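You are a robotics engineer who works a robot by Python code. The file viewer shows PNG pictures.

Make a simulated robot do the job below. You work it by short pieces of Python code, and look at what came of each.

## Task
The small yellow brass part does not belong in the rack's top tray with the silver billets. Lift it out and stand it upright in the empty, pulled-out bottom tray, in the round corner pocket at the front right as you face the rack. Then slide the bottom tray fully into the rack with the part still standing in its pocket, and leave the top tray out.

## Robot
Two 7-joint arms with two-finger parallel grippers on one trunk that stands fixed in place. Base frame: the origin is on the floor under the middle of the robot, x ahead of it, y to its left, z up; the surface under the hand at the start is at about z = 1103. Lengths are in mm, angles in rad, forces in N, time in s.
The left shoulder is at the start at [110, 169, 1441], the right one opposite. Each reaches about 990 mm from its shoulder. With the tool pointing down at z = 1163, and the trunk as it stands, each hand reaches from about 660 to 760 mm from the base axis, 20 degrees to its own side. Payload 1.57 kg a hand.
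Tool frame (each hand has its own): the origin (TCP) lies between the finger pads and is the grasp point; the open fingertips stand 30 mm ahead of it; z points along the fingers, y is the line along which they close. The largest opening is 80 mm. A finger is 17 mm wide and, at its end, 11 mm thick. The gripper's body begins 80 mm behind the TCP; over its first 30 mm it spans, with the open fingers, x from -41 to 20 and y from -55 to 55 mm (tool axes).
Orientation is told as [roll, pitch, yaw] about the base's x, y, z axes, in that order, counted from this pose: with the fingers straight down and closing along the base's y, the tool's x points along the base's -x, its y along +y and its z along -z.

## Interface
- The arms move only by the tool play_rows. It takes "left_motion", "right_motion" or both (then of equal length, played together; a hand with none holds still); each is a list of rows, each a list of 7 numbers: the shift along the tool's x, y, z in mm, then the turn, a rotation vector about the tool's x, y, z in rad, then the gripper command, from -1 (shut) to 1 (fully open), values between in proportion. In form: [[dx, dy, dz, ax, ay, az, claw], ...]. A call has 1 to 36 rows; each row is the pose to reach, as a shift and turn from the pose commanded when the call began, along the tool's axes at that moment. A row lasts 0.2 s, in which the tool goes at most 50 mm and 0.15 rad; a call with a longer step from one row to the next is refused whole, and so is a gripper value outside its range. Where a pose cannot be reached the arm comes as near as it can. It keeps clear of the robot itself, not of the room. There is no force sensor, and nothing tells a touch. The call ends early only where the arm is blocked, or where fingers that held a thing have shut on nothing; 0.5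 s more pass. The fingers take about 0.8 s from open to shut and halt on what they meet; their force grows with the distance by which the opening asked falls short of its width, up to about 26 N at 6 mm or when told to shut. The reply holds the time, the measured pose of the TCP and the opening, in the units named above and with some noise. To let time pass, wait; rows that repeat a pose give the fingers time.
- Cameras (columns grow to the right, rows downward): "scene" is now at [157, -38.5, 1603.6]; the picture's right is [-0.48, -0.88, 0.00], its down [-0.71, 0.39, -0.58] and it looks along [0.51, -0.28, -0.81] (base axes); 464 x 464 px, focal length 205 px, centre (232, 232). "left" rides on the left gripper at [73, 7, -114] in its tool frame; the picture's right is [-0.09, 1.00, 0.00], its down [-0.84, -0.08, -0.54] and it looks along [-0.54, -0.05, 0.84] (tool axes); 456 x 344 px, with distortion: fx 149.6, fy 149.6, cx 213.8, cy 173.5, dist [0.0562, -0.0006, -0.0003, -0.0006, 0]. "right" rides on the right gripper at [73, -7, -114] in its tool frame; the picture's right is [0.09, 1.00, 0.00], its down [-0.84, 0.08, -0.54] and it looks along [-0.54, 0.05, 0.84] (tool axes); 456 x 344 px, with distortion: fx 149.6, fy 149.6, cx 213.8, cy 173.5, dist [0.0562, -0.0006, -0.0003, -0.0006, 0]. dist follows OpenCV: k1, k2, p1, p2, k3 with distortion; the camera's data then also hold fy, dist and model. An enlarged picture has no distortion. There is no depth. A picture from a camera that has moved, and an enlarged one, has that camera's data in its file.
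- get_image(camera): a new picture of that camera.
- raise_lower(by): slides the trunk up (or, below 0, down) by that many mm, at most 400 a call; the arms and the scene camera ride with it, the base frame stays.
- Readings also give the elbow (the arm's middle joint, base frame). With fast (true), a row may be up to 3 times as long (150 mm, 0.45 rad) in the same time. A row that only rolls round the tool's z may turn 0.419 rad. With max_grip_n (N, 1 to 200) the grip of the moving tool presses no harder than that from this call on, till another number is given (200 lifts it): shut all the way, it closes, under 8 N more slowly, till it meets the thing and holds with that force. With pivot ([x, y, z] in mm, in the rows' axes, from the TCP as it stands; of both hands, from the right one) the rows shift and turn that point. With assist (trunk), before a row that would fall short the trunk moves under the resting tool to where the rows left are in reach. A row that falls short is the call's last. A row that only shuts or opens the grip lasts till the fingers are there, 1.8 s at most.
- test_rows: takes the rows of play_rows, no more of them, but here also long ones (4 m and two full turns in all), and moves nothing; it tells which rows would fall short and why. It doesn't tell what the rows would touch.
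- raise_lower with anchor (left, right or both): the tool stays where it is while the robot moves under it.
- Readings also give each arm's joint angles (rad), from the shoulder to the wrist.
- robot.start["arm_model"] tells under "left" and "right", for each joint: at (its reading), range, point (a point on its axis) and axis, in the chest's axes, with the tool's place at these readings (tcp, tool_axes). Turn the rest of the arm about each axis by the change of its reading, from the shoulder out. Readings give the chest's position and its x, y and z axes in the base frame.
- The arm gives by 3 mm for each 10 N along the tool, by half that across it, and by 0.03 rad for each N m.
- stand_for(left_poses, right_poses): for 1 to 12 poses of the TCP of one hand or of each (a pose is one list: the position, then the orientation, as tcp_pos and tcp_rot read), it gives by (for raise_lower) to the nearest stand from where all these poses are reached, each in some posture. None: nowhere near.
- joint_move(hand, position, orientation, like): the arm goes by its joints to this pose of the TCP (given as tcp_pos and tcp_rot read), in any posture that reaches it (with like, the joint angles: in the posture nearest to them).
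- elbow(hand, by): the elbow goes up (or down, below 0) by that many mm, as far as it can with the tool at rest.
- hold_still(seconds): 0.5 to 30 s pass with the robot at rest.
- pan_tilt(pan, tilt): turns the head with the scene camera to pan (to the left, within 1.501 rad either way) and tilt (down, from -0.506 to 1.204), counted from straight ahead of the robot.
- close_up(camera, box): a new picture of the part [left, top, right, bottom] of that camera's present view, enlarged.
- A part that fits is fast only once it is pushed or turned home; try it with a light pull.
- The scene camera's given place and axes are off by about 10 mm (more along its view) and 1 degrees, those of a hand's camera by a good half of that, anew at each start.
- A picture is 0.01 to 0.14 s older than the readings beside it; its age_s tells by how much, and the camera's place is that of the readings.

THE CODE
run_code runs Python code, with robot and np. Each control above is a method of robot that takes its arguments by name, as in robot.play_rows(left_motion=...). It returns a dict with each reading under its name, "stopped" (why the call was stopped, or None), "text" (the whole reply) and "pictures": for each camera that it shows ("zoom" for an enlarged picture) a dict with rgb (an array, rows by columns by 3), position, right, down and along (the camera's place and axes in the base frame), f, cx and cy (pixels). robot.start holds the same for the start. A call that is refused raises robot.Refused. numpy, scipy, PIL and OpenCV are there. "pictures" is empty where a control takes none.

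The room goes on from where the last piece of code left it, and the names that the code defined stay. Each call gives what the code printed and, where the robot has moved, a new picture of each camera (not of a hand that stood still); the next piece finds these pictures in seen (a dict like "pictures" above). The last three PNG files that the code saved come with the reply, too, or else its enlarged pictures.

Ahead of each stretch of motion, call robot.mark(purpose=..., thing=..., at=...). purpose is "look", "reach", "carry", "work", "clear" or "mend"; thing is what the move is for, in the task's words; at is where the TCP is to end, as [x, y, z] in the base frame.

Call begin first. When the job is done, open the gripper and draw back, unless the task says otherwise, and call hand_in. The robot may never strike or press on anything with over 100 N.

Request:
begin()

```text
The code runs in /workdir/runs/start0.
clock: 0.0
left_tcp_pos: [655.2, 169.9, 1158.8]
left_tcp_rot: [0.0, 0.002, 0.0]
left_width: 80.1
left_joint angles: [0.855, 0.611, -0.539, 0.098, 0.265, -0.691, 0.342]
left_elbow: [470.0, 231.9, 1379.8]
right_tcp_pos: [655.0, -169.2, 1187.6]
right_tcp_rot: [-0.001, -0.001, 0.0]
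right_width: 80.2
right_joint angles: [-0.831, 0.651, 0.511, 0.082, -0.372, -0.691, -0.344]
right_elbow: [469.7, -103.4, 1407.4]
trunk travel left (down, up): [-754.0, 136.0]
chest position: [3.7, 0.5, 1356.3]
chest axes: [[1.0, 0.0, -0.0034], [0.0, 1.0, -0.0005], [0.0034, 0.0005, 1.0]]
head pan, tilt: [-0.503, 0.948]
at 0 s; pictures: scene, right, left
```

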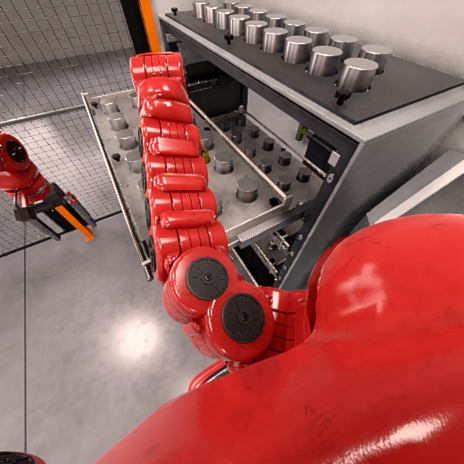

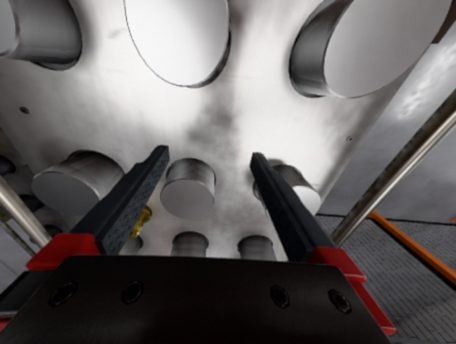

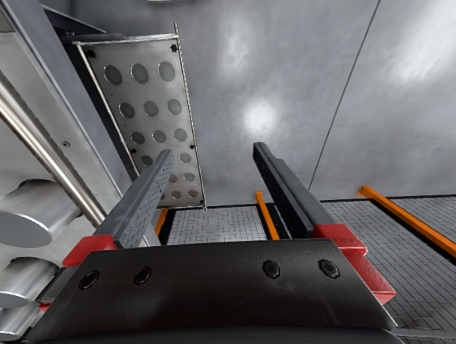

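```python
from PIL import Image
import cv2, json
s=robot.start
print(s.keys())
for k,p in s['pictures'].items():
    print(k,{a:(b if a!='rgb' else b.shape) for a,b in p.items()})
print(json.dumps(s['arm_model'],default=lambda o:np.asarray(o).tolist()))
def save(p,name,sc=2):
    im=Image.fromarray(np.asarray(p['rgb']).astype(np.uint8))
    im=im.resize((int(im.width*sc),int(im.height*sc)),Image.LANCZOS); im.save(name)
for k,p in s['pictures'].items(): save(p,k+'.png',2.5)
```

```text
dict_keys(['stopped', 'text', 'clock', 'left_tcp_pos', 'left_tcp_rot', 'left_width', 'left_joint angles', 'left_elbow', 'right_tcp_pos', 'right_tcp_rot', 'right_width', 'right_joint angles', 'right_elbow', 'trunk travel left (down, up)', 'chest position', 'chest axes', 'head pan, tilt', 'pictures', 'arm_model'])
scene {'position': array([ 157. ,  -38.5, 1603.6]), 'right': array([-0.4813, -0.8766,  0.0021]), 'down': array([-0.7141,  0.3907, -0.5808]), 'along': array([ 0.5083, -0.281 , -0.814 ]), 'f': 205.0, 'cx': 232.0, 'cy': 232.0, 'age_s': 0.033, 'rgb': (464, 464, 3)}
right {'position': array([ 582. , -176.7, 1301. ]), 'right': array([-0.0909,  0.9959, -0.001 ]), 'down': array([0.8378, 0.0771, 0.5405]), 'along': array([ 0.5383,  0.0483, -0.8414]), 'f': 149.6, 'cx': 213.8, 'cy': 173.5, 'fy': 149.6, 'dist': array([ 0.0562, -0.0006, -0.0003, -0.0006,  0.    ]), 'model': 'radial', 'age_s': 0.026, 'rgb': (344, 456, 3)}
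left {'position': array([ 582.4,  175.9, 1272.6]), 'right': array([ 0.0915,  0.9958, -0.0018]), 'down': array([ 0.8368, -0.0759,  0.5421]), 'along': array([ 0.5397, -0.0511, -0.8403]), 'f': 149.6, 'cx': 213.8, 'cy': 173.5, 'fy': 149.6, 'dist': array([ 0.0562, -0.0006, -0.0003, -0.0006,  0.    ]), 'model': 'radial', 'age_s': 0.034, 'rgb': (344, 456, 3)}
{"left": {"at": [0.85451, 0.61156, -0.54, 0.09844, 0.26529, -0.69115, 0.34156], "range": [[-2.46091, 2.46091], [-0.41888, 0.64577], [-0.62832, 0.62832], [-0.29671, 0.64577], [-2.86234, 2.86234], [-0.68068, 0.68068], [-3.00197, 3.00197]], "point": [[105.1, 168.6, 86.0], [162.9, 234.5, -65.5], [252.9, 292.9, -37.3], [465.2, 232.8, 23.7], [512.6, 215.9, 51.7], [645.7, 168.7, 23.6], [646.1, 168.7, -36.4]], "axis": [[-0.0034, -0.0005, 1.0], [2.2626, -1.9699, 0.0066], [-0.349, -0.3943, 1.9294], [-0.811, -3.8062, -0.9246], [-0.823, 0.2935, -0.4863], [-1.0045, -2.8268, -0.0062], [-0.0057, -0.0002, 1.0]], "slides": [false, false, false, false, false, false, false], "tcp": [646.9, 168.7, -191.4], "tool_axes": [[-1.0, -0.0002, -0.0057], [-0.0002, 1.0, 0.0002], [0.0057, 0.0002, -1.0]]}, "right": {"at": [-0.83078, 0.65118, 0.51051, 0.08238, -0.37228, -0.6915, -0.34331], "range": [[-2.46091, 2.46091], [-0.41888, 0.64577], [-0.62832, 0.62832], [-0.29671, 0.64577], [-2.86234, 2.86234], [-0.68068, 0.68068], [-3.00197, 3.00197]], "point": [[105.1, -170.1, 85.8], [166.6, -103.3, -60.0], [254.7, -48.4, -19.4], [465.0, -105.7, 52.0], [512.3, -122.6, 80.1], [645.3, -170.2, 52.1], [645.7, -170.2, -7.9]], "axis": [[0.0034, 0.0005, -1.0], [2.2154, -2.0229, 0.0064], [0.5101, 0.5528, -1.8532], [-0.5858, -3.7447, -1.2782], [0.8217, -0.295, 0.4877], [-1.0104, -2.8247, -0.0063], [0.0063, 0.0, -1.0]], "slides": [false, false, false, false, false, false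, false], "tcp": [646.6, -170.2, -162.9], "tool_axes": [[-1.0, 0.0003, -0.0063], [0.0003, 1.0, 0.0], [0.0063, 0.0, -1.0]]}}
at 0 s; pictures: scene.png, right.png, left.png
```

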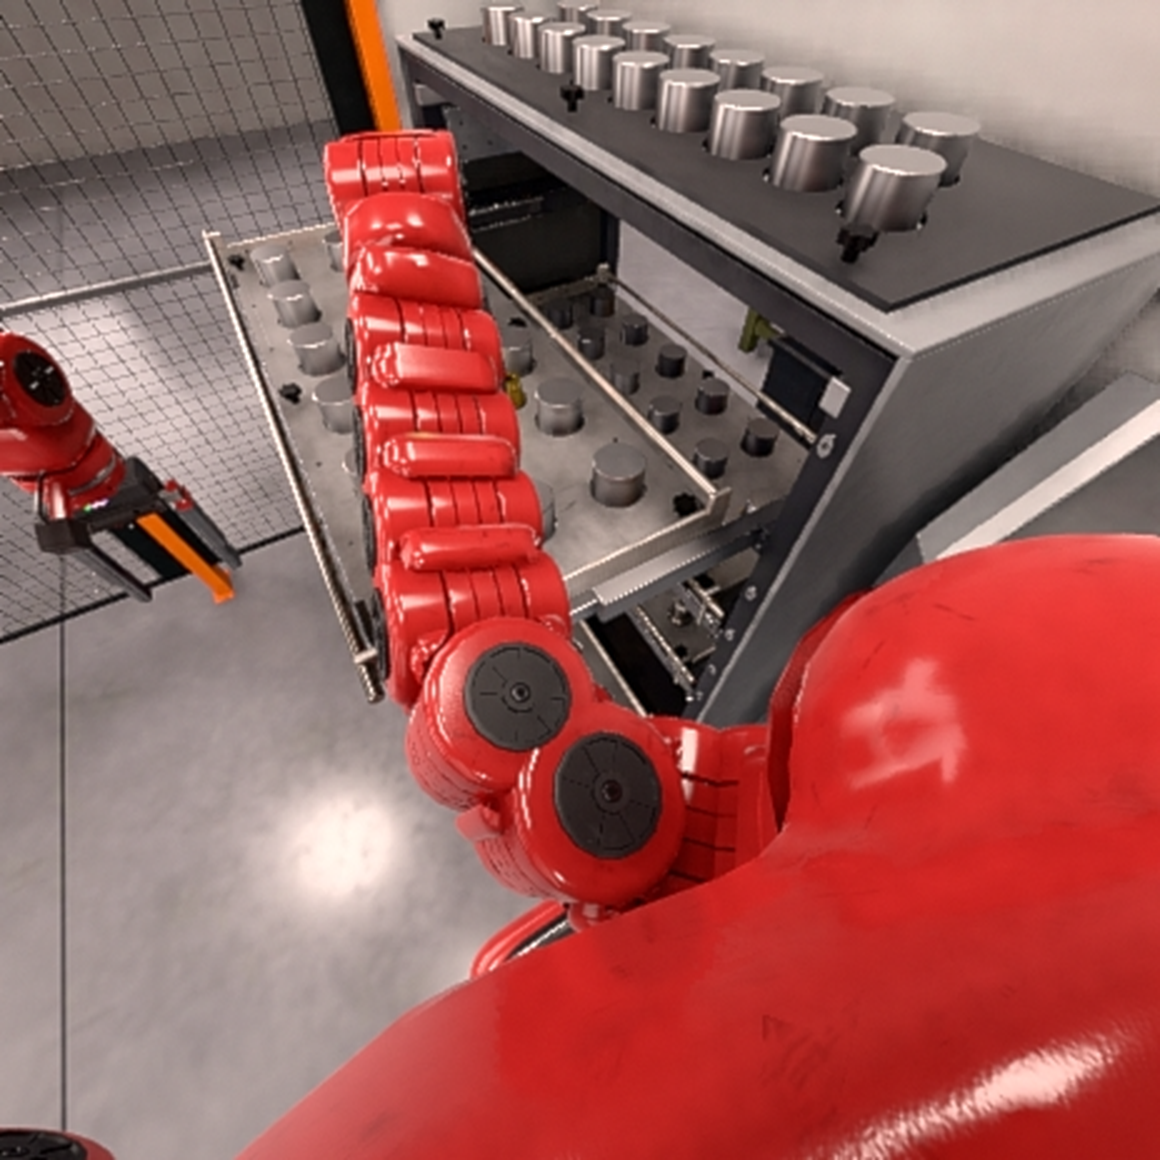

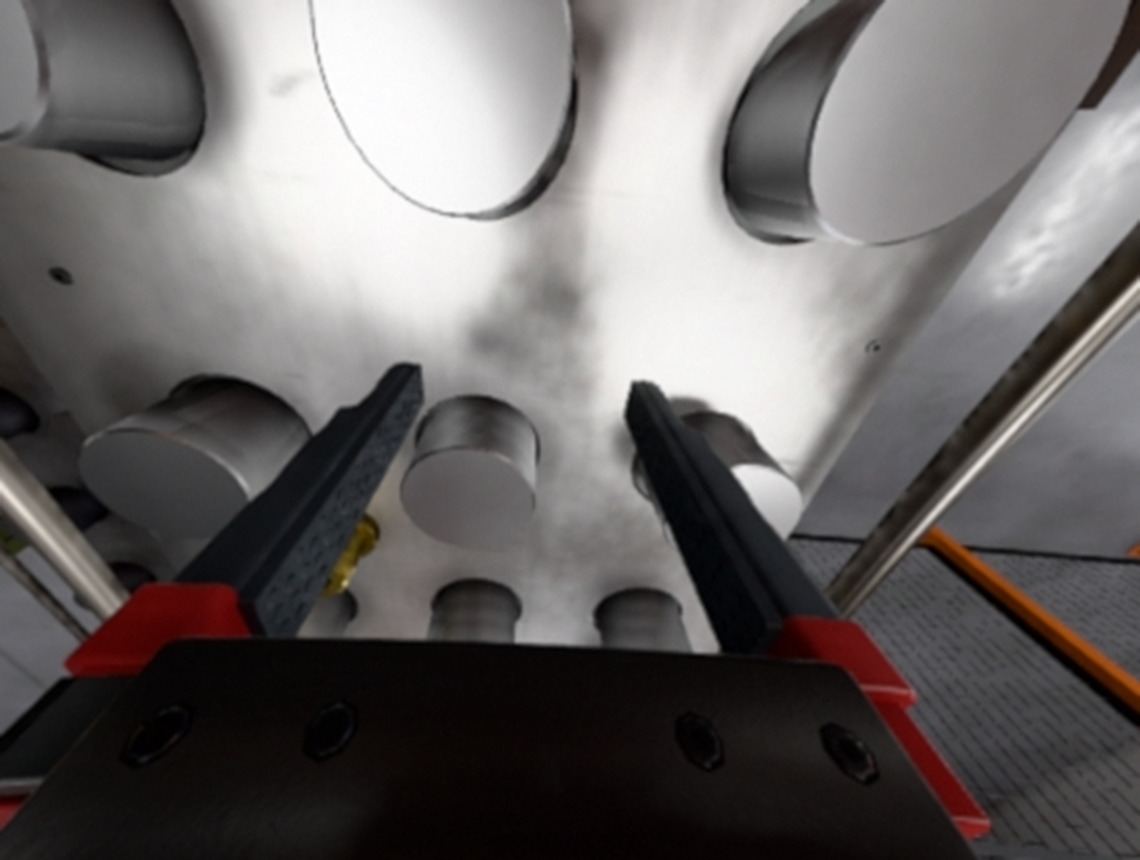

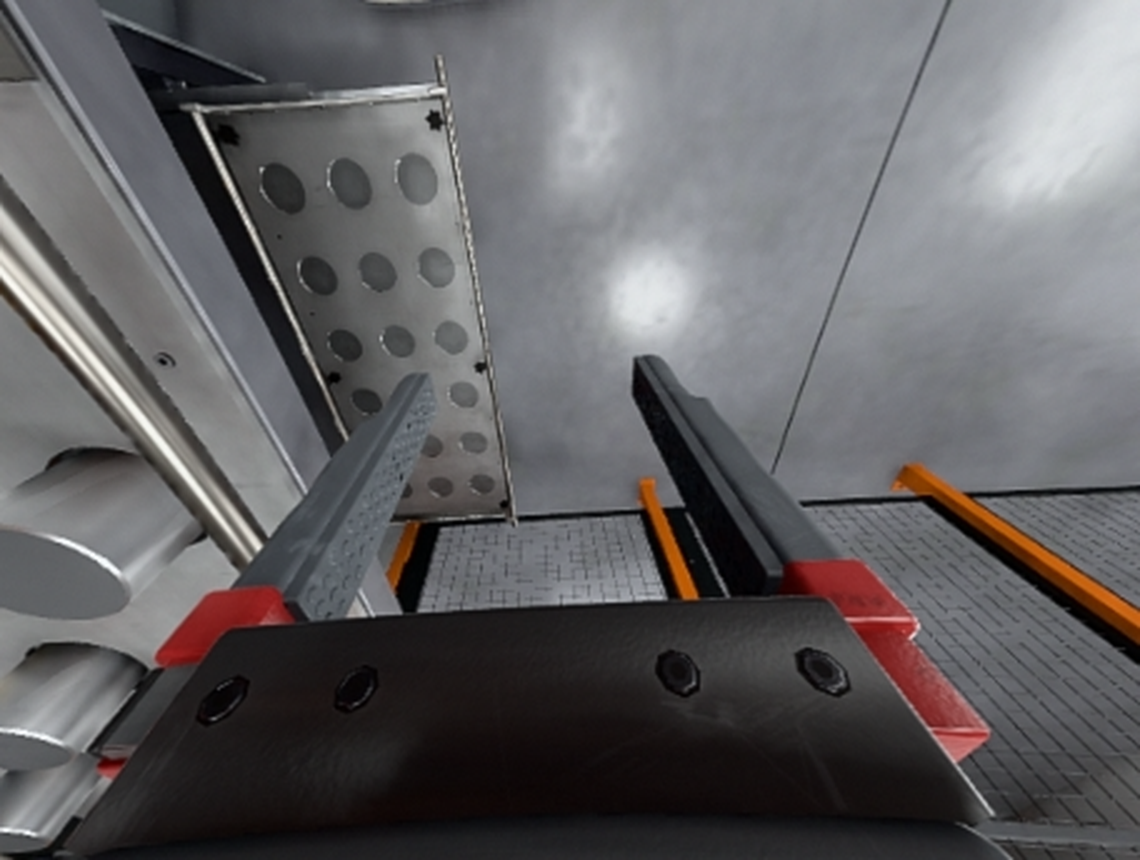

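```python
def zoom(cam,box,name=None,sc=2):
    r=robot.close_up(camera=cam,box=box); p=r['pictures']['zoom']
    if name: save(p,name,sc)
    return p
z1=zoom('scene',[175,125,235,185],'z1.png')
z2=zoom('right',[110,190,170,250],'z2.png')
z3=zoom('left',[60,10,220,220],'z3.png',2.5)
for z in (z1,z2,z3): print({a:(b if a!='rgb' else b.shape) for a,b in z.items()})
```

```text
{'position': array([ 157. ,  -38.5, 1603.6]), 'right': array([-0.4813, -0.8766,  0.0021]), 'down': array([-0.7141,  0.3907, -0.5808]), 'along': array([ 0.5083, -0.281 , -0.814 ]), 'f': 1585.7, 'cx': 440.8, 'cy': 827.5, 'age_s': 0.033, 'rgb': (464, 464, 3)}
{'position': array([ 582. , -176.7, 1301. ]), 'right': array([-0.0909,  0.9959, -0.001 ]), 'down': array([0.8378, 0.0771, 0.5405]), 'along': array([ 0.5383,  0.0483, -0.8414]), 'f': 878.8, 'cx': 651.0, 'cy': -94.5, 'age_s': 0.026, 'rgb': (347, 456, 3)}
{'position': array([ 582.4,  175.9, 1272.6]), 'right': array([ 0.0915,  0.9958, -0.0018]), 'down': array([ 0.8368, -0.0759,  0.5421]), 'along': array([ 0.5397, -0.0511, -0.8403]), 'f': 258.7, 'cx': 348.2, 'cy': 266.7, 'age_s': 0.034, 'rgb': (347, 456, 3)}
at 0 s; pictures: z1.png, z2.png, z3.png
```

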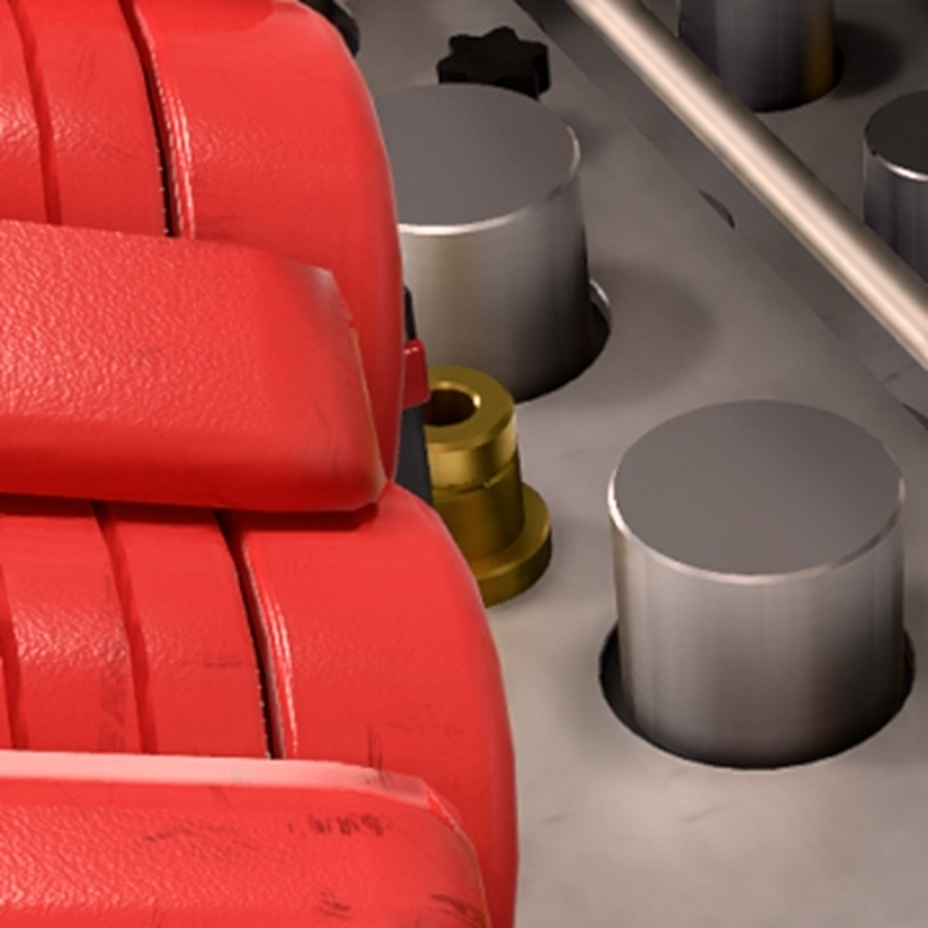

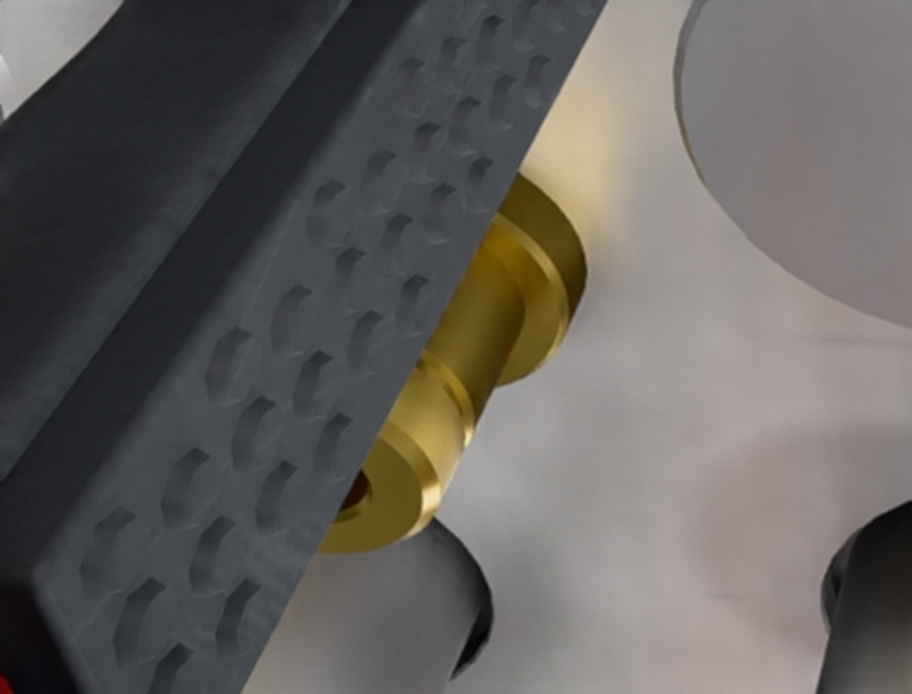

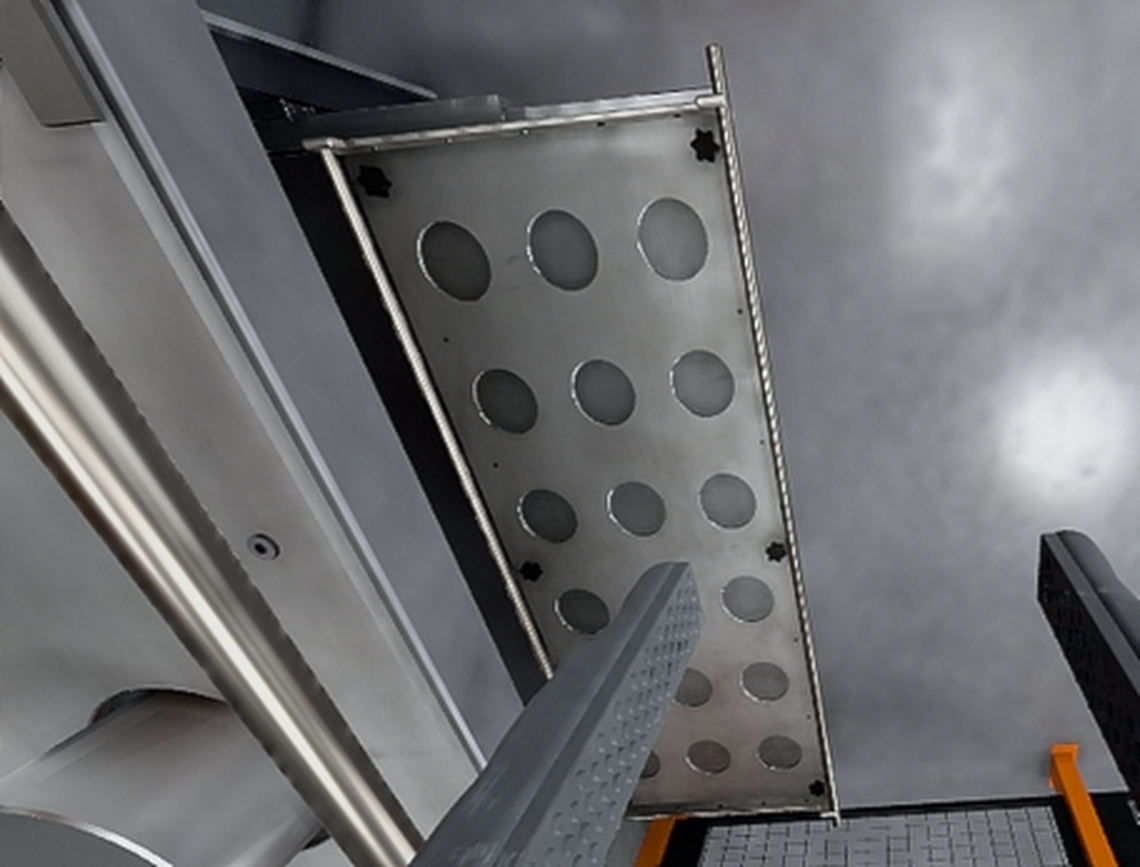

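```python
np.set_printoptions(precision=3,suppress=True,linewidth=160)
def ray(p,u,v):
    if 'dist' in p and p['dist'] is not None:
        K=np.array([[p['f'],0,p['cx']],[0,p.get('fy',p['f']),p['cy']],[0,0,1]])
        x,y=cv2.undistortPoints(np.array([[[u,v]]],float),K,np.array(p['dist'])).ravel()
    else:
        x,y=(u-p['cx'])/p['f'],(v-p['cy'])/p['f']
    d=x*np.array(p['right'])+y*np.array(p['down'])+np.array(p['along'])
    return np.array(p['position'],float),d/np.linalg.norm(d)
def onz(p,u,v,z):
    o,d=ray(p,u,v); return o+d*(z-o[2])/d[2]
def tri(rs):
    A=np.zeros((3,3));b=np.zeros(3)
    for o,d in rs:
        M=np.eye(3)-np.outer(d,d);A+=M;b+=M@o
    X=np.linalg.solve(A,b)
    return X,[np.linalg.norm((np.eye(3)-np.outer(d,d))@(X-o)) for o,d in rs]
def proj(p,X):
    X=np.asarray(X,float)-p['position']
    x,y,z=X@p['right'],X@p['down'],X@p['along']
    x/=z;y/=z
    if 'dist' in p and p['dist'] is not None:
        k1,k2,p1,p2,k3=p['dist'];r2=x*x+y*y
        f=1+k1*r2+k2*r2*r2+k3*r2**3
        x,y=x*f+2*p1*x*y+p2*(r2+2*x*x),y*f+p1*(r2+2*y*y)+2*p2*x*y
    return np.array([p['cx']+p['f']*x,p['cy']+p['f']*y])
# brass top centre
print(tri([ray(z1,447/2,406/2),ray(z2,342/2,490/2)]))
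print(onz(z1,447/2,406/2,1140),onz(z2,342/2,490/2,1140))
S0=s['pictures']['scene'];R0=s['pictures']['right'];L0=s['pictures']['left']
for z in (1080,1103,1130,1160):
    print(z,[onz(S0,u/2.5,v/2.5,z) for u,v in [(374,697),(210,235),(722,495)]])
for z in (300,400,500,600):
    print(z,[onz(z3,u/2.5,v/2.5,z) for u,v in [(672,238),(562,250),(453,260),(702,382),(779,752),(714,45),(837,825)]])
za=zoom('scene',[60,60,200,200],'z1.png')
zb=zoom('scene',[200,130,340,270],'z2.png')
zc=zoom('scene',[100,180,220,300],'z3.png')
```

```text
(array([ 723.109, -247.584, 1209.656]), [np.float64(5.342752355849951), np.float64(5.342752355849454)])
[ 834.322 -287.693 1140.   ] [ 814.213 -295.371 1140.   ]
1080 [array([ 454.732,   50.225, 1080.   ]), array([1805.341,   71.088, 1080.   ]), array([ 517.253, -468.339, 1080.   ])]
1103 [array([ 441.653,   46.327, 1103.   ]), array([1732.935,   66.274, 1103.   ]), array([ 501.429, -449.458, 1103.   ])]
1130 [array([ 426.3  ,   41.752, 1130.   ]), array([1647.936,   60.623, 1130.   ]), array([ 482.852, -427.293, 1130.   ])]
1160 [array([ 409.242,   36.669, 1160.   ]), array([1553.494,   54.344, 1160.   ]), array([ 462.211, -402.665, 1160.   ])]
300 [array([547.423, -72.63 , 300.   ]), array([ 547.089, -214.519,  300.   ]), array([ 544.783, -356.681,  300.   ]), array([715.359, -74.01 , 300.   ]), array([1388.553,  -79.701,  300.   ]), array([377.38,  19.33, 300.  ]), array([1599.192,    9.23 ,  300.   ])]
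400 [array([551.019, -47.077, 400.   ]), array([ 550.719, -174.378,  400.   ]), array([ 548.651, -301.922,  400.   ]), array([701.688, -48.315, 400.   ]), array([1305.666,  -53.421,  400.   ]), array([398.46 ,  35.428, 400.   ]), array([1494.649,   26.367,  400.   ])]
500 [array([554.616, -21.524, 500.   ]), array([ 554.35 , -134.236,  500.   ]), array([ 552.518, -247.164,  500.   ]), array([688.018, -22.62 , 500.   ]), array([1222.78 ,  -27.141,  500.   ]), array([419.539,  51.526, 500.   ]), array([1390.105,   43.503,  500.   ])]
600 [array([558.212,   4.029, 600.   ]), array([557.981, -94.094, 600.   ]), array([ 556.386, -192.406,  600.   ]), array([674.347,   3.075, 600.   ]), array([1139.894,   -0.861,  600.   ]), array([440.619,  67.624, 600.   ]), array([1285.561,   60.64 ,  600.   ])]
at 0 s; pictures: z1.png, z2.png, z3.png
```

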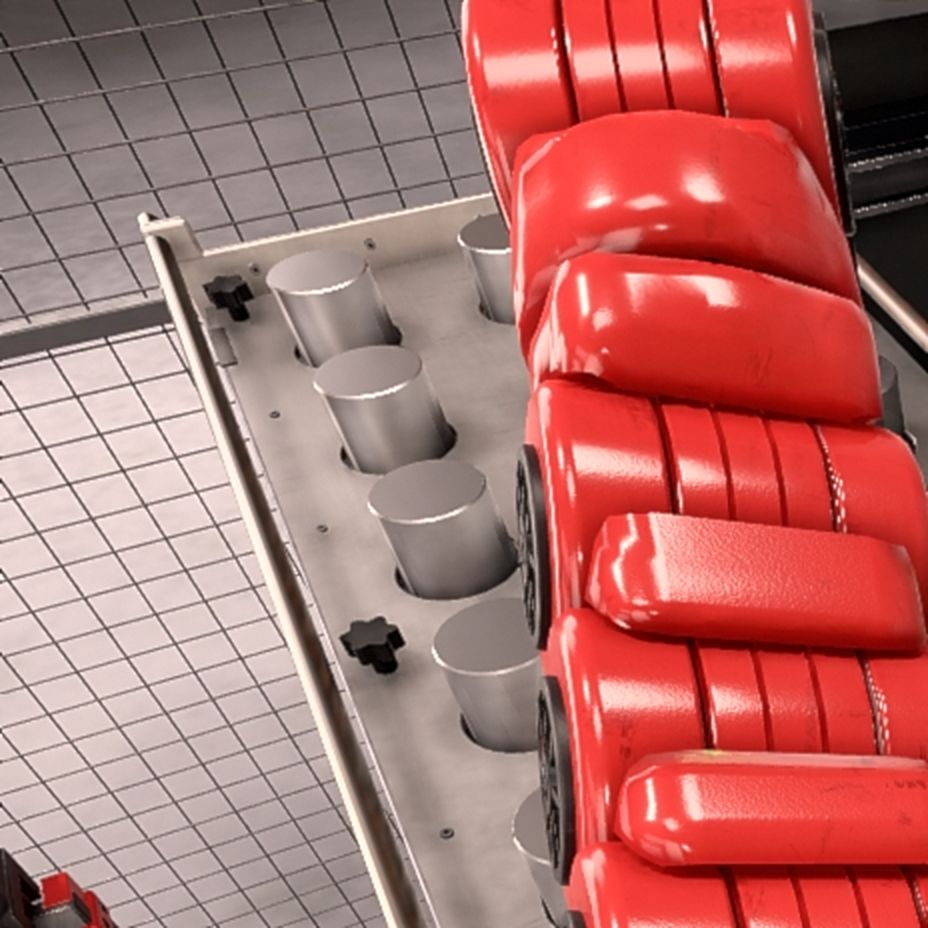

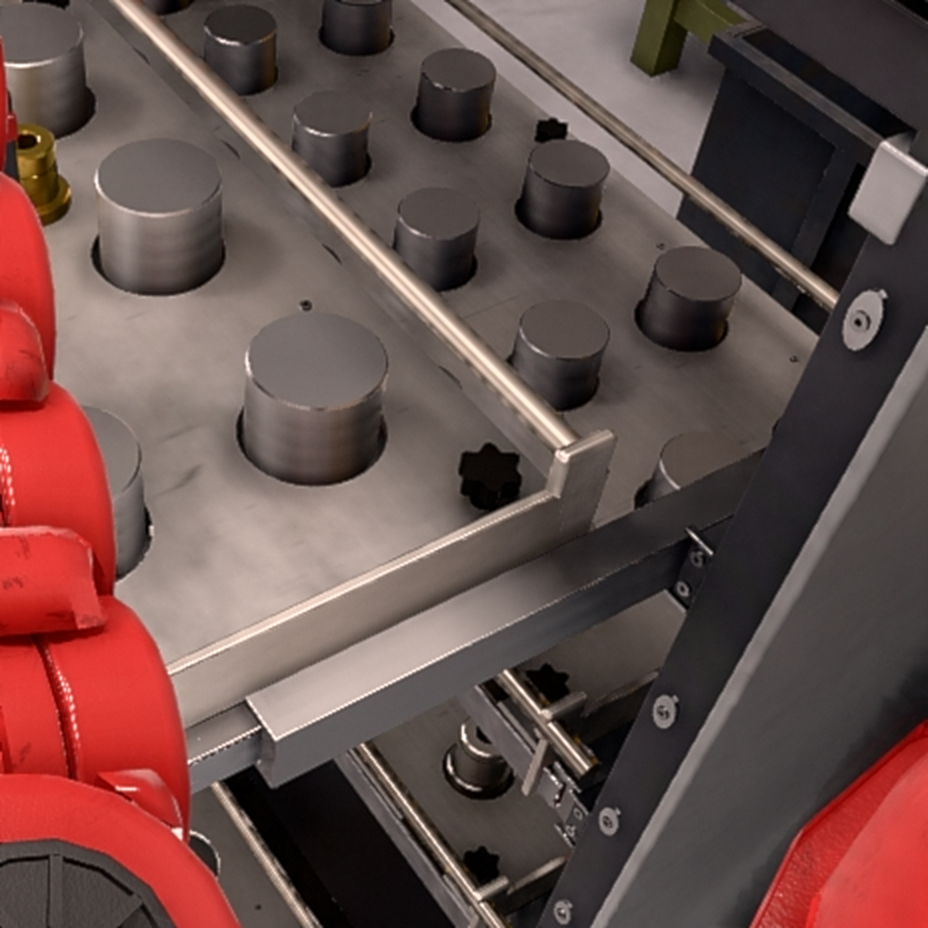

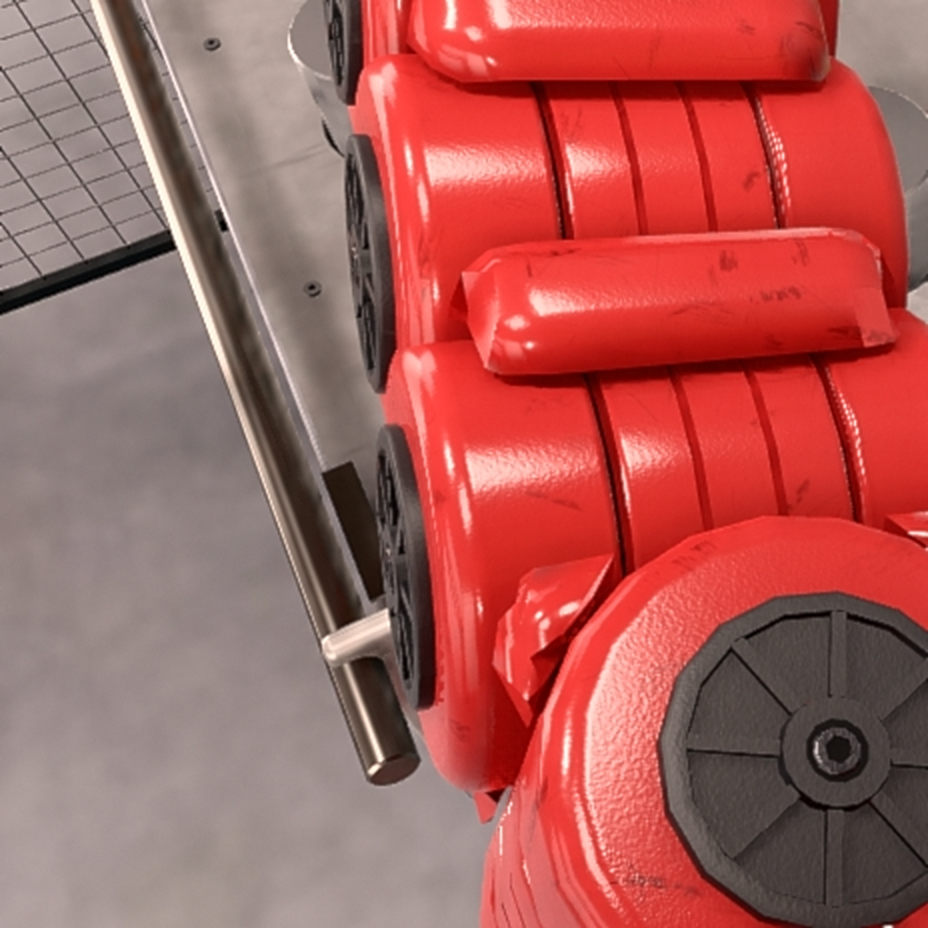

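```python
print(tri([ray(zb,306/2,305/2),ray(R0,60/2.5,274/2.5)]))
print(tri([ray(zc,313/2,289/2),ray(R0,873/2.5,347/2.5)]))
print(tri([ray(z3,263/2.5,546/2.5),ray(R0,873/2.5,347/2.5)]))
print(tri([ray(z3,263/2.5,546/2.5),ray(R0,873/2.5,347/2.5),ray(zc,313/2,289/2)]))
for z in (1090,1103):
    print(z,onz(zb,306/2,305/2,z),onz(R0,60/2.5,274/2.5,z),onz(zc,313/2,289/2,z),onz(R0,873/2.5,347/2.5,z),onz(z3,263/2.5,546/2.5,z))
zd=zoom('right',[0,0,456,344],'z1.png',2.5)
ze=zoom('left',[130,15,200,100],'z2.png',2.5)
zf=zoom('left',[30,0,130,100],'z3.png',2.5)
```

```text
(array([ 631.372, -355.314, 1138.414]), [np.float64(1.263727044216166), np.float64(1.2637270442162096)])
(array([ 642.211,    9.776, 1109.537]), [np.float64(7.606217639318927), np.float64(7.606217639319027)])
(array([ 636.104,    3.85 , 1106.594]), [np.float64(1.0982339636679908), np.float64(1.0982339636678242)])
(array([ 638.073,    8.407, 1111.743]), [np.float64(4.535219731790842), np.float64(6.689479286078646), np.float64(9.306425763919194)])
1090 [ 682.255 -389.813 1090.   ] [ 645.173 -406.219 1090.   ] [ 671.037   16.225 1090.   ] [ 641.961   19.598 1090.   ] [ 640.206  -13.01  1090.   ]
1103 [ 668.96  -380.921 1103.   ] [ 641.281 -392.078 1103.   ] [ 658.026   14.84  1103.   ] [ 638.267    7.504 1103.   ] [ 636.09    0.44 1103.  ]
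at 0 s; pictures: z1.png, z2.png, z3.png
```

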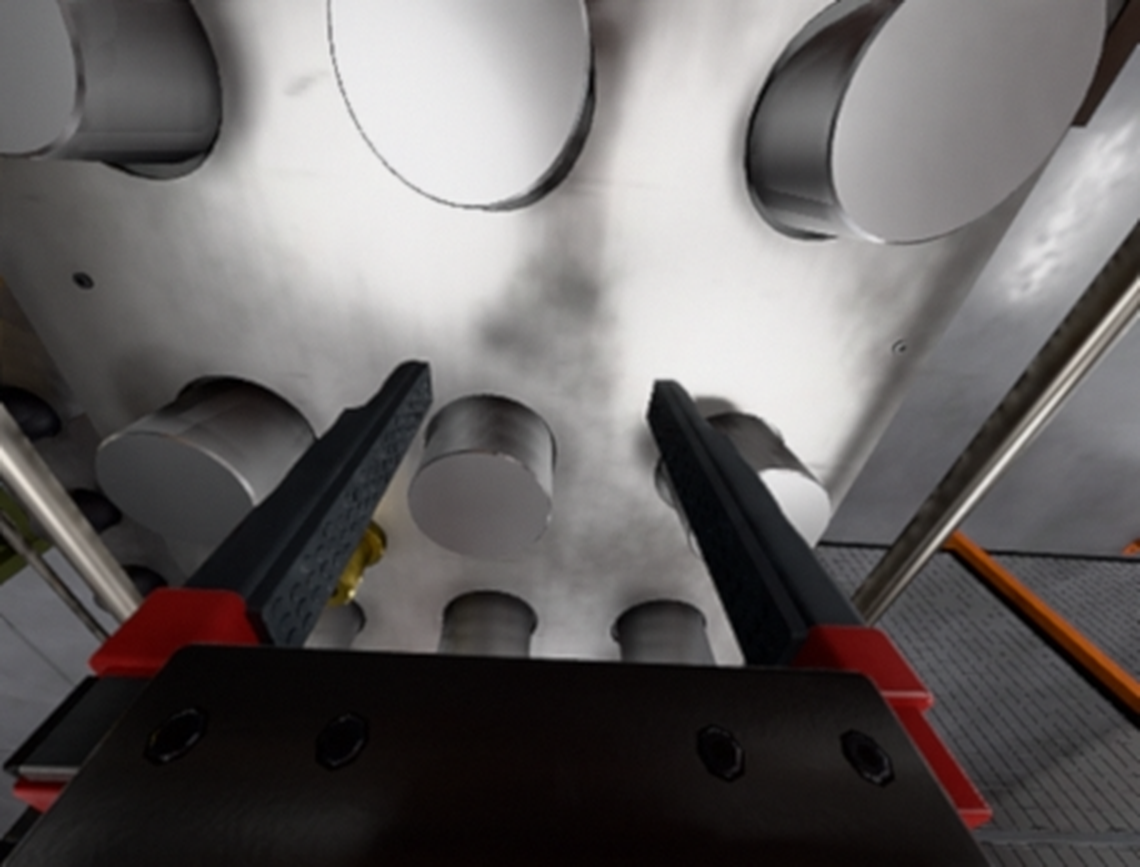

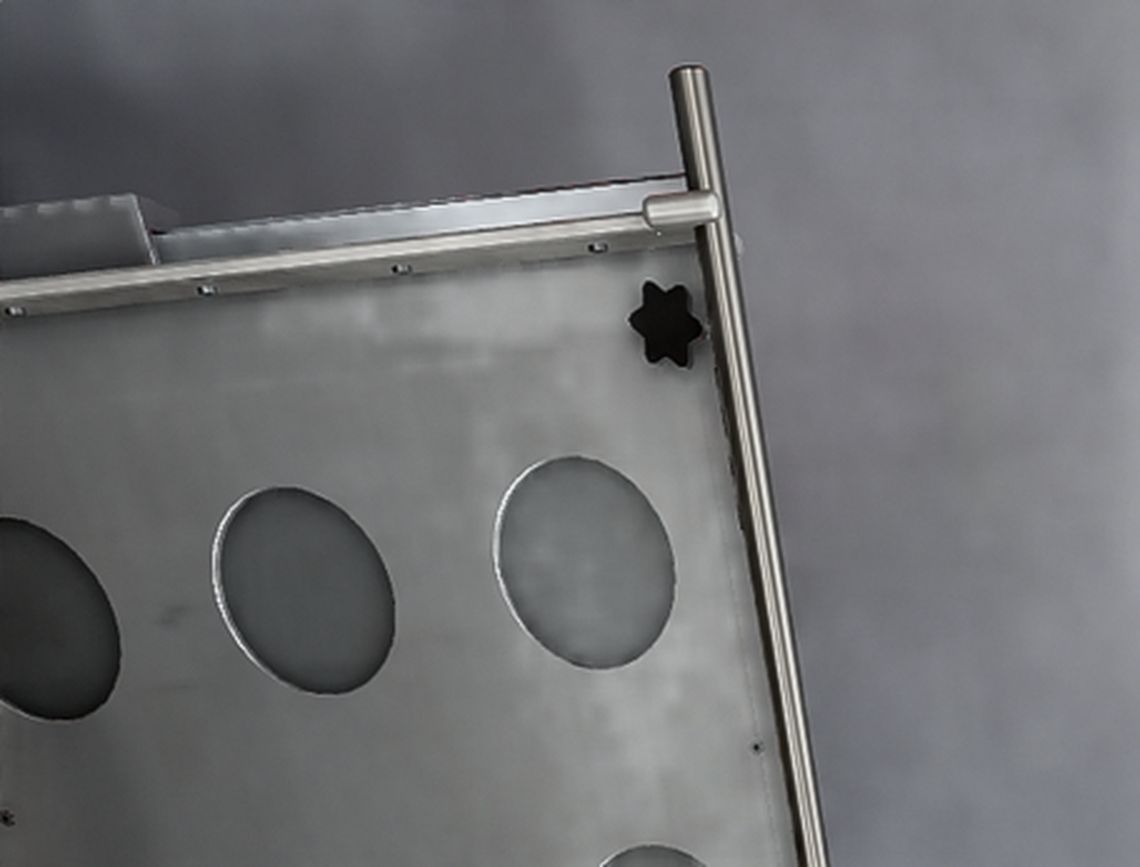

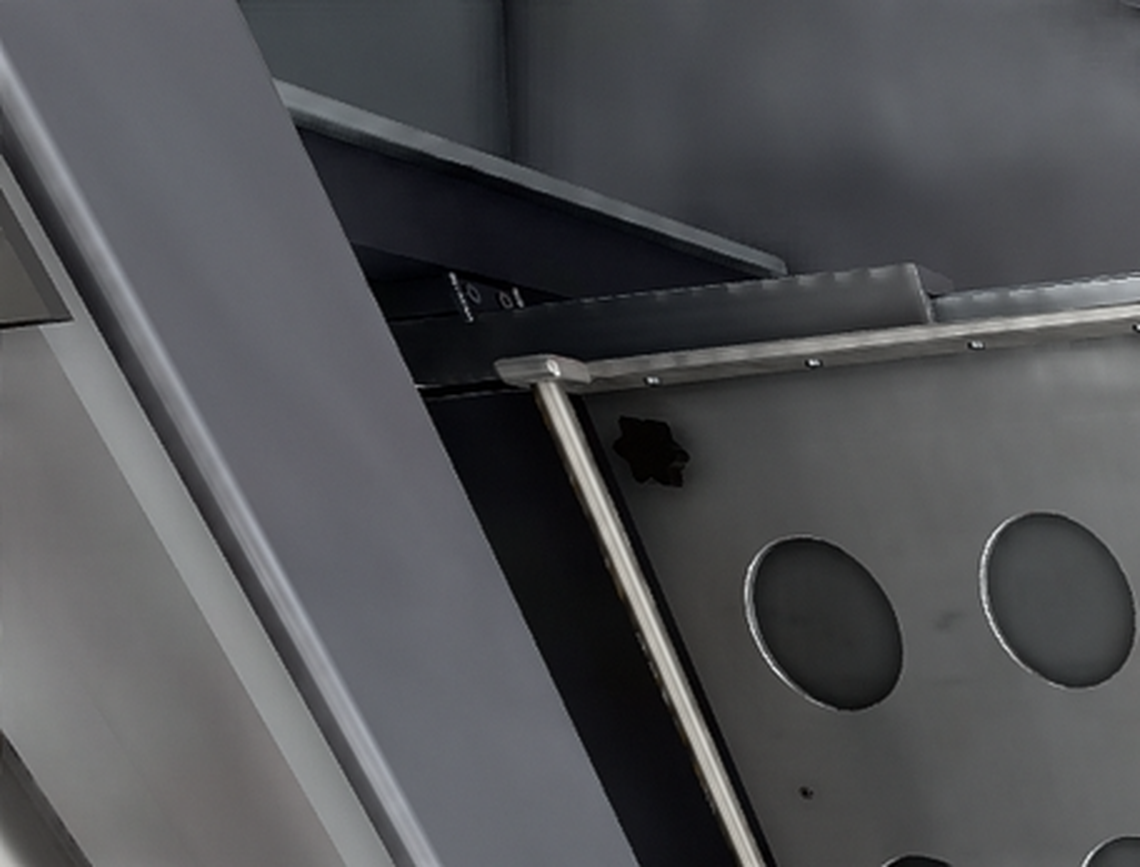

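```python
from PIL import ImageDraw
def projN(p,X):
    X=np.asarray(X,float)-p['position']
    x,y,z=X@p['right'],X@p['down'],X@p['along']
    bad=z<=1
    z=np.where(bad,1,z)
    x=x/z;y=y/z
    if 'dist' in p and p['dist'] is not None:
        k1,k2,p1,p2,k3=p['dist'];r2=x*x+y*y
        bad|=r2>6
        f=1+k1*r2+k2*r2*r2+k3*r2**3
        x,y=x*f+2*p1*x*y+p2*(r2+2*x*x),y*f+p1*(r2+2*y*y)+2*p2*x*y
    return np.where(bad,-99,p['cx']+p['f']*x),np.where(bad,-99,p['cy']+p['f']*y)
def ortho(p,z,xr,yr,name,res=1.0,grid=50):
    # up = +x, left = +y
    xs=np.arange(xr[1],xr[0],-res);ys=np.arange(yr[1],yr[0],-res)
    Y,X=np.meshgrid(ys,xs)
    u,v=projN(p,np.stack([X,Y,np.full_like(X,z,dtype=float)],-1))
    im=cv2.remap(np.asarray(p['rgb']).astype(np.uint8),u.astype(np.float32),v.astype(np.float32),cv2.INTER_CUBIC)
    im=Image.fromarray(im);d=ImageDraw.Draw(im,'RGBA')
    for x in np.arange(np.ceil(xr[0]/grid)*grid,xr[1],grid):
        r=(xr[1]-x)/res;d.line([(0,r),(im.width,r)],fill=(0,255,255,90));d.text((2,r),str(int(x)),fill=(0,255,0,255))
    for y in np.arange(np.ceil(yr[0]/grid)*grid,yr[1],grid):
        c=(yr[1]-y)/res;d.line([(c,0),(c,im.height)],fill=(0,255,255,90));d.text((c+2,2),str(int(y)),fill=(0,255,0,255))
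    im.save(name)
ortho(R0,1105,(450,1150),(-500,100),'z1.png',0.7)
zg=zoom('scene',[130,80,310,260])
ortho(zg,1105,(450,1150),(-500,100),'z2.png',0.7)
# bottom tray screws
for z in (250,300,350,400):
    a=onz(ze,756/2.5,747/2.5,z);b=onz(zf,806/2.5,792/2.5,z)
    print(z,a,b,np.linalg.norm(a-b), onz(ze,585/2.5,562/2.5,z))
a=onz(zd,83/2.5,280/2.5,1105);b=onz(zd,899/2.5,347/2.5,1105);print(a,b,np.linalg.norm(a-b))
```

```text
250 [637.655 -13.532 250.   ] [ 633.531 -435.976  250.   ] 422.4636995588319 [546.732 -84.737 250.   ]
300 [634.953  -4.27  300.   ] [ 631.031 -406.058  300.   ] 401.80734812333264 [548.476 -71.993 300.   ]
350 [632.252   4.992 350.   ] [ 628.531 -376.141  350.   ] 381.1509966878333 [550.22  -59.249 350.   ]
400 [629.55   14.254 400.   ] [ 626.031 -346.223  400.   ] 360.49464525233395 [551.964 -46.506 400.   ]
[ 641.24  -389.684 1105.   ] [ 637.517    5.492 1105.   ] 395.19426564279496
at 0 s; pictures: z1.png, z2.png
```

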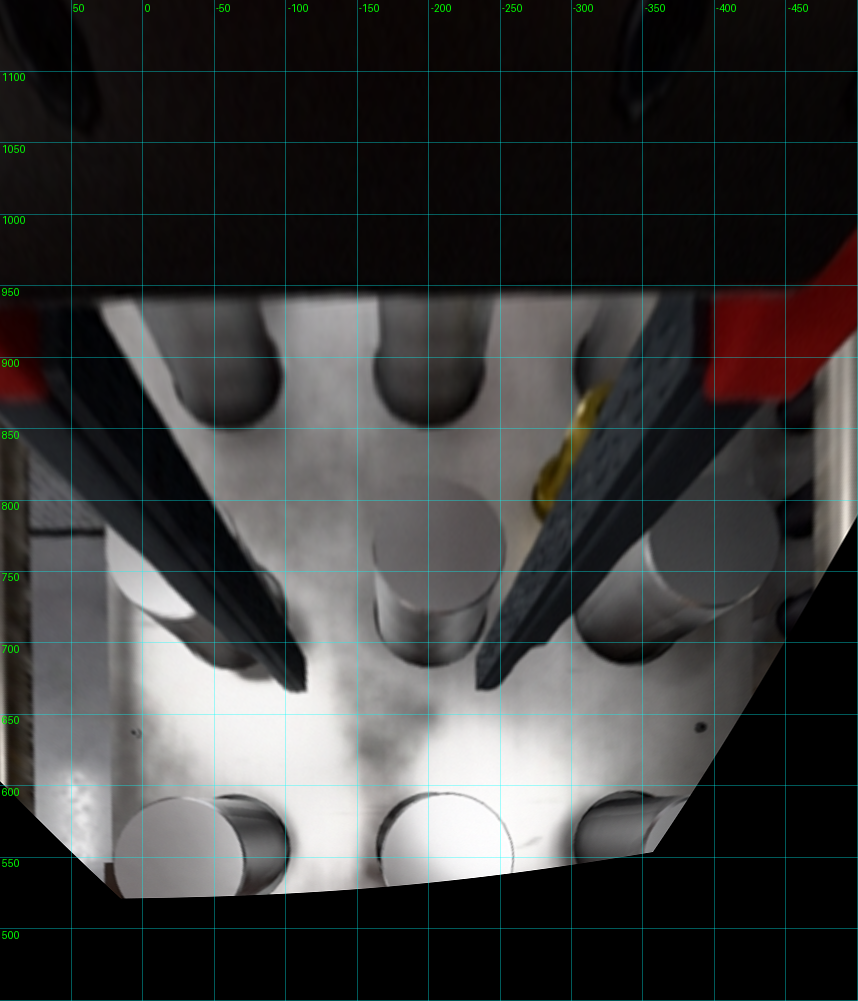

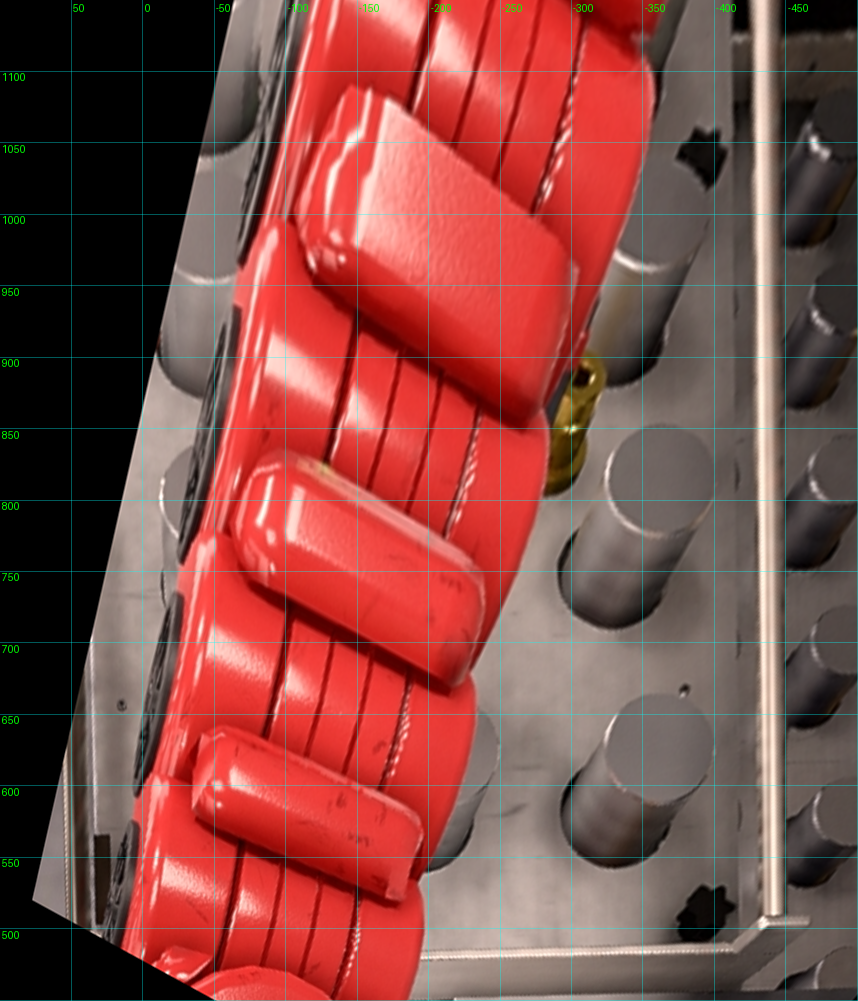

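```python
from scipy.spatial.transform import Rotation as Rot
from scipy.optimize import least_squares
RB=np.diag([-1.,1,-1])
def rpy2R(r): return Rot.from_euler('xyz',r).as_matrix()@RB
def R2rpy(R): return Rot.from_matrix(R@RB.T).as_euler('xyz')
def rx(a): c,s_=np.cos(a),np.sin(a); return np.array([[1,0,0],[0,c,-s_],[0,s_,c]])
def ry(a): c,s_=np.cos(a),np.sin(a); return np.array([[c,0,s_],[0,1,0],[-s_,0,c]])
def rz(a): c,s_=np.cos(a),np.sin(a); return np.array([[c,-s_,0],[s_,c,0],[0,0,1]])
PAR=np.array([84.5,57.7,54.5,215.0])
def fk(q,side='right',par=None):
    a0,d,a5,lt=PAR if par is None else par
    sg=-1 if side=='right' else 1
    p=np.array([105.1,-170.1,85.8]) if side=='right' else np.array([105.1,168.6,86.0])
    R=ry(-0.0034)@rz(sg*q[0]);pts=[p];Rs=[R]
    def adv(l):
        nonlocal p
        p=p-R[:,2]*l;pts.append(p);Rs.append(R)
    adv(a0)
    for i in range(3): R=R@ry(-q[1]);adv(d)
    for i in range(2): R=R@rx(-q[2]*(1 if side=='right' else -1));adv(d)
    for i in range(4): R=R@ry(-q[3]);adv(d)
    R=R@rz(sg*q[4]);adv(a5)
    for i in range(2): R=R@ry(-q[5]);adv(d)
    R=R@ry(-q[5]);adv(60)
    R=R@rz(sg*q[6]);adv(lt-60)
    return p,R@RB,np.array(pts),Rs
for side in('right','left'):
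    m=s['arm_model'][side]
    p,R,pts,_=fk(m['at'],side)
    print(p,m['tcp']);print(R.T,m['tool_axes']);print(pts[[3,5,9,10,13,14]]-np.array(m['point'][1:]))
r=robot.test_rows(right_motion=[[0,0,-30,0,0,0,1],[-100,-100,-30,0,-0.3,0,1]]);print(r)
zh=zoom('scene',[300,80,464,244],'z1.png')
```

```text
[ 647.527 -170.157 -162.514] [646.6, -170.2, -162.9]
[[-1.     0.    -0.006]
 [ 0.     1.    -0.001]
 [ 0.006 -0.001 -1.   ]] [[-1.0, 0.0003, -0.0063], [0.0003, 1.0, 0.0], [0.0063, 0.0, -1.0]]
[[0.091 0.109 0.312]
 [0.255 0.211 0.363]
 [0.721 0.204 0.462]
 [0.842 0.107 0.497]
 [0.978 0.155 0.382]
 [0.926 0.123 0.383]]
[ 647.94   168.639 -190.865] [646.9, 168.7, -191.4]
[[-1.    -0.    -0.006]
 [-0.     1.    -0.   ]
 [ 0.006 -0.    -1.   ]] [[-1.0, -0.0002, -0.0057], [-0.0002, 1.0, 0.0002], [0.0057, 0.0002, -1.0]]
[[ 0.084  0.003  0.295]
 [ 0.307  0.174  0.36 ]
 [ 0.753  0.109  0.562]
 [ 0.832  0.085  0.645]
 [ 0.965 -0.009  0.531]
 [ 0.921 -0.024  0.532]]
{'stopped': None, 'text': 'right hand would fall short: row 1 (row 1: joint 2, 6 at its end (1 is at the shoulder); short by 30.0 mm and 0.0 rad; another posture of the arm reaches the last pose; with assist the robot looks for a place from which the rows are in reach)', 'right hand would fall short': 'row 1 (row 1: joint 2, 6 at its end (1 is at the shoulder); short by 30.0 mm and 0.0 rad; another posture of the arm reaches the last pose; with assist the robot looks for a place from which the rows are in reach)', 'pictures': {}}
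at 0 s; pictures: scene, z1.png
```

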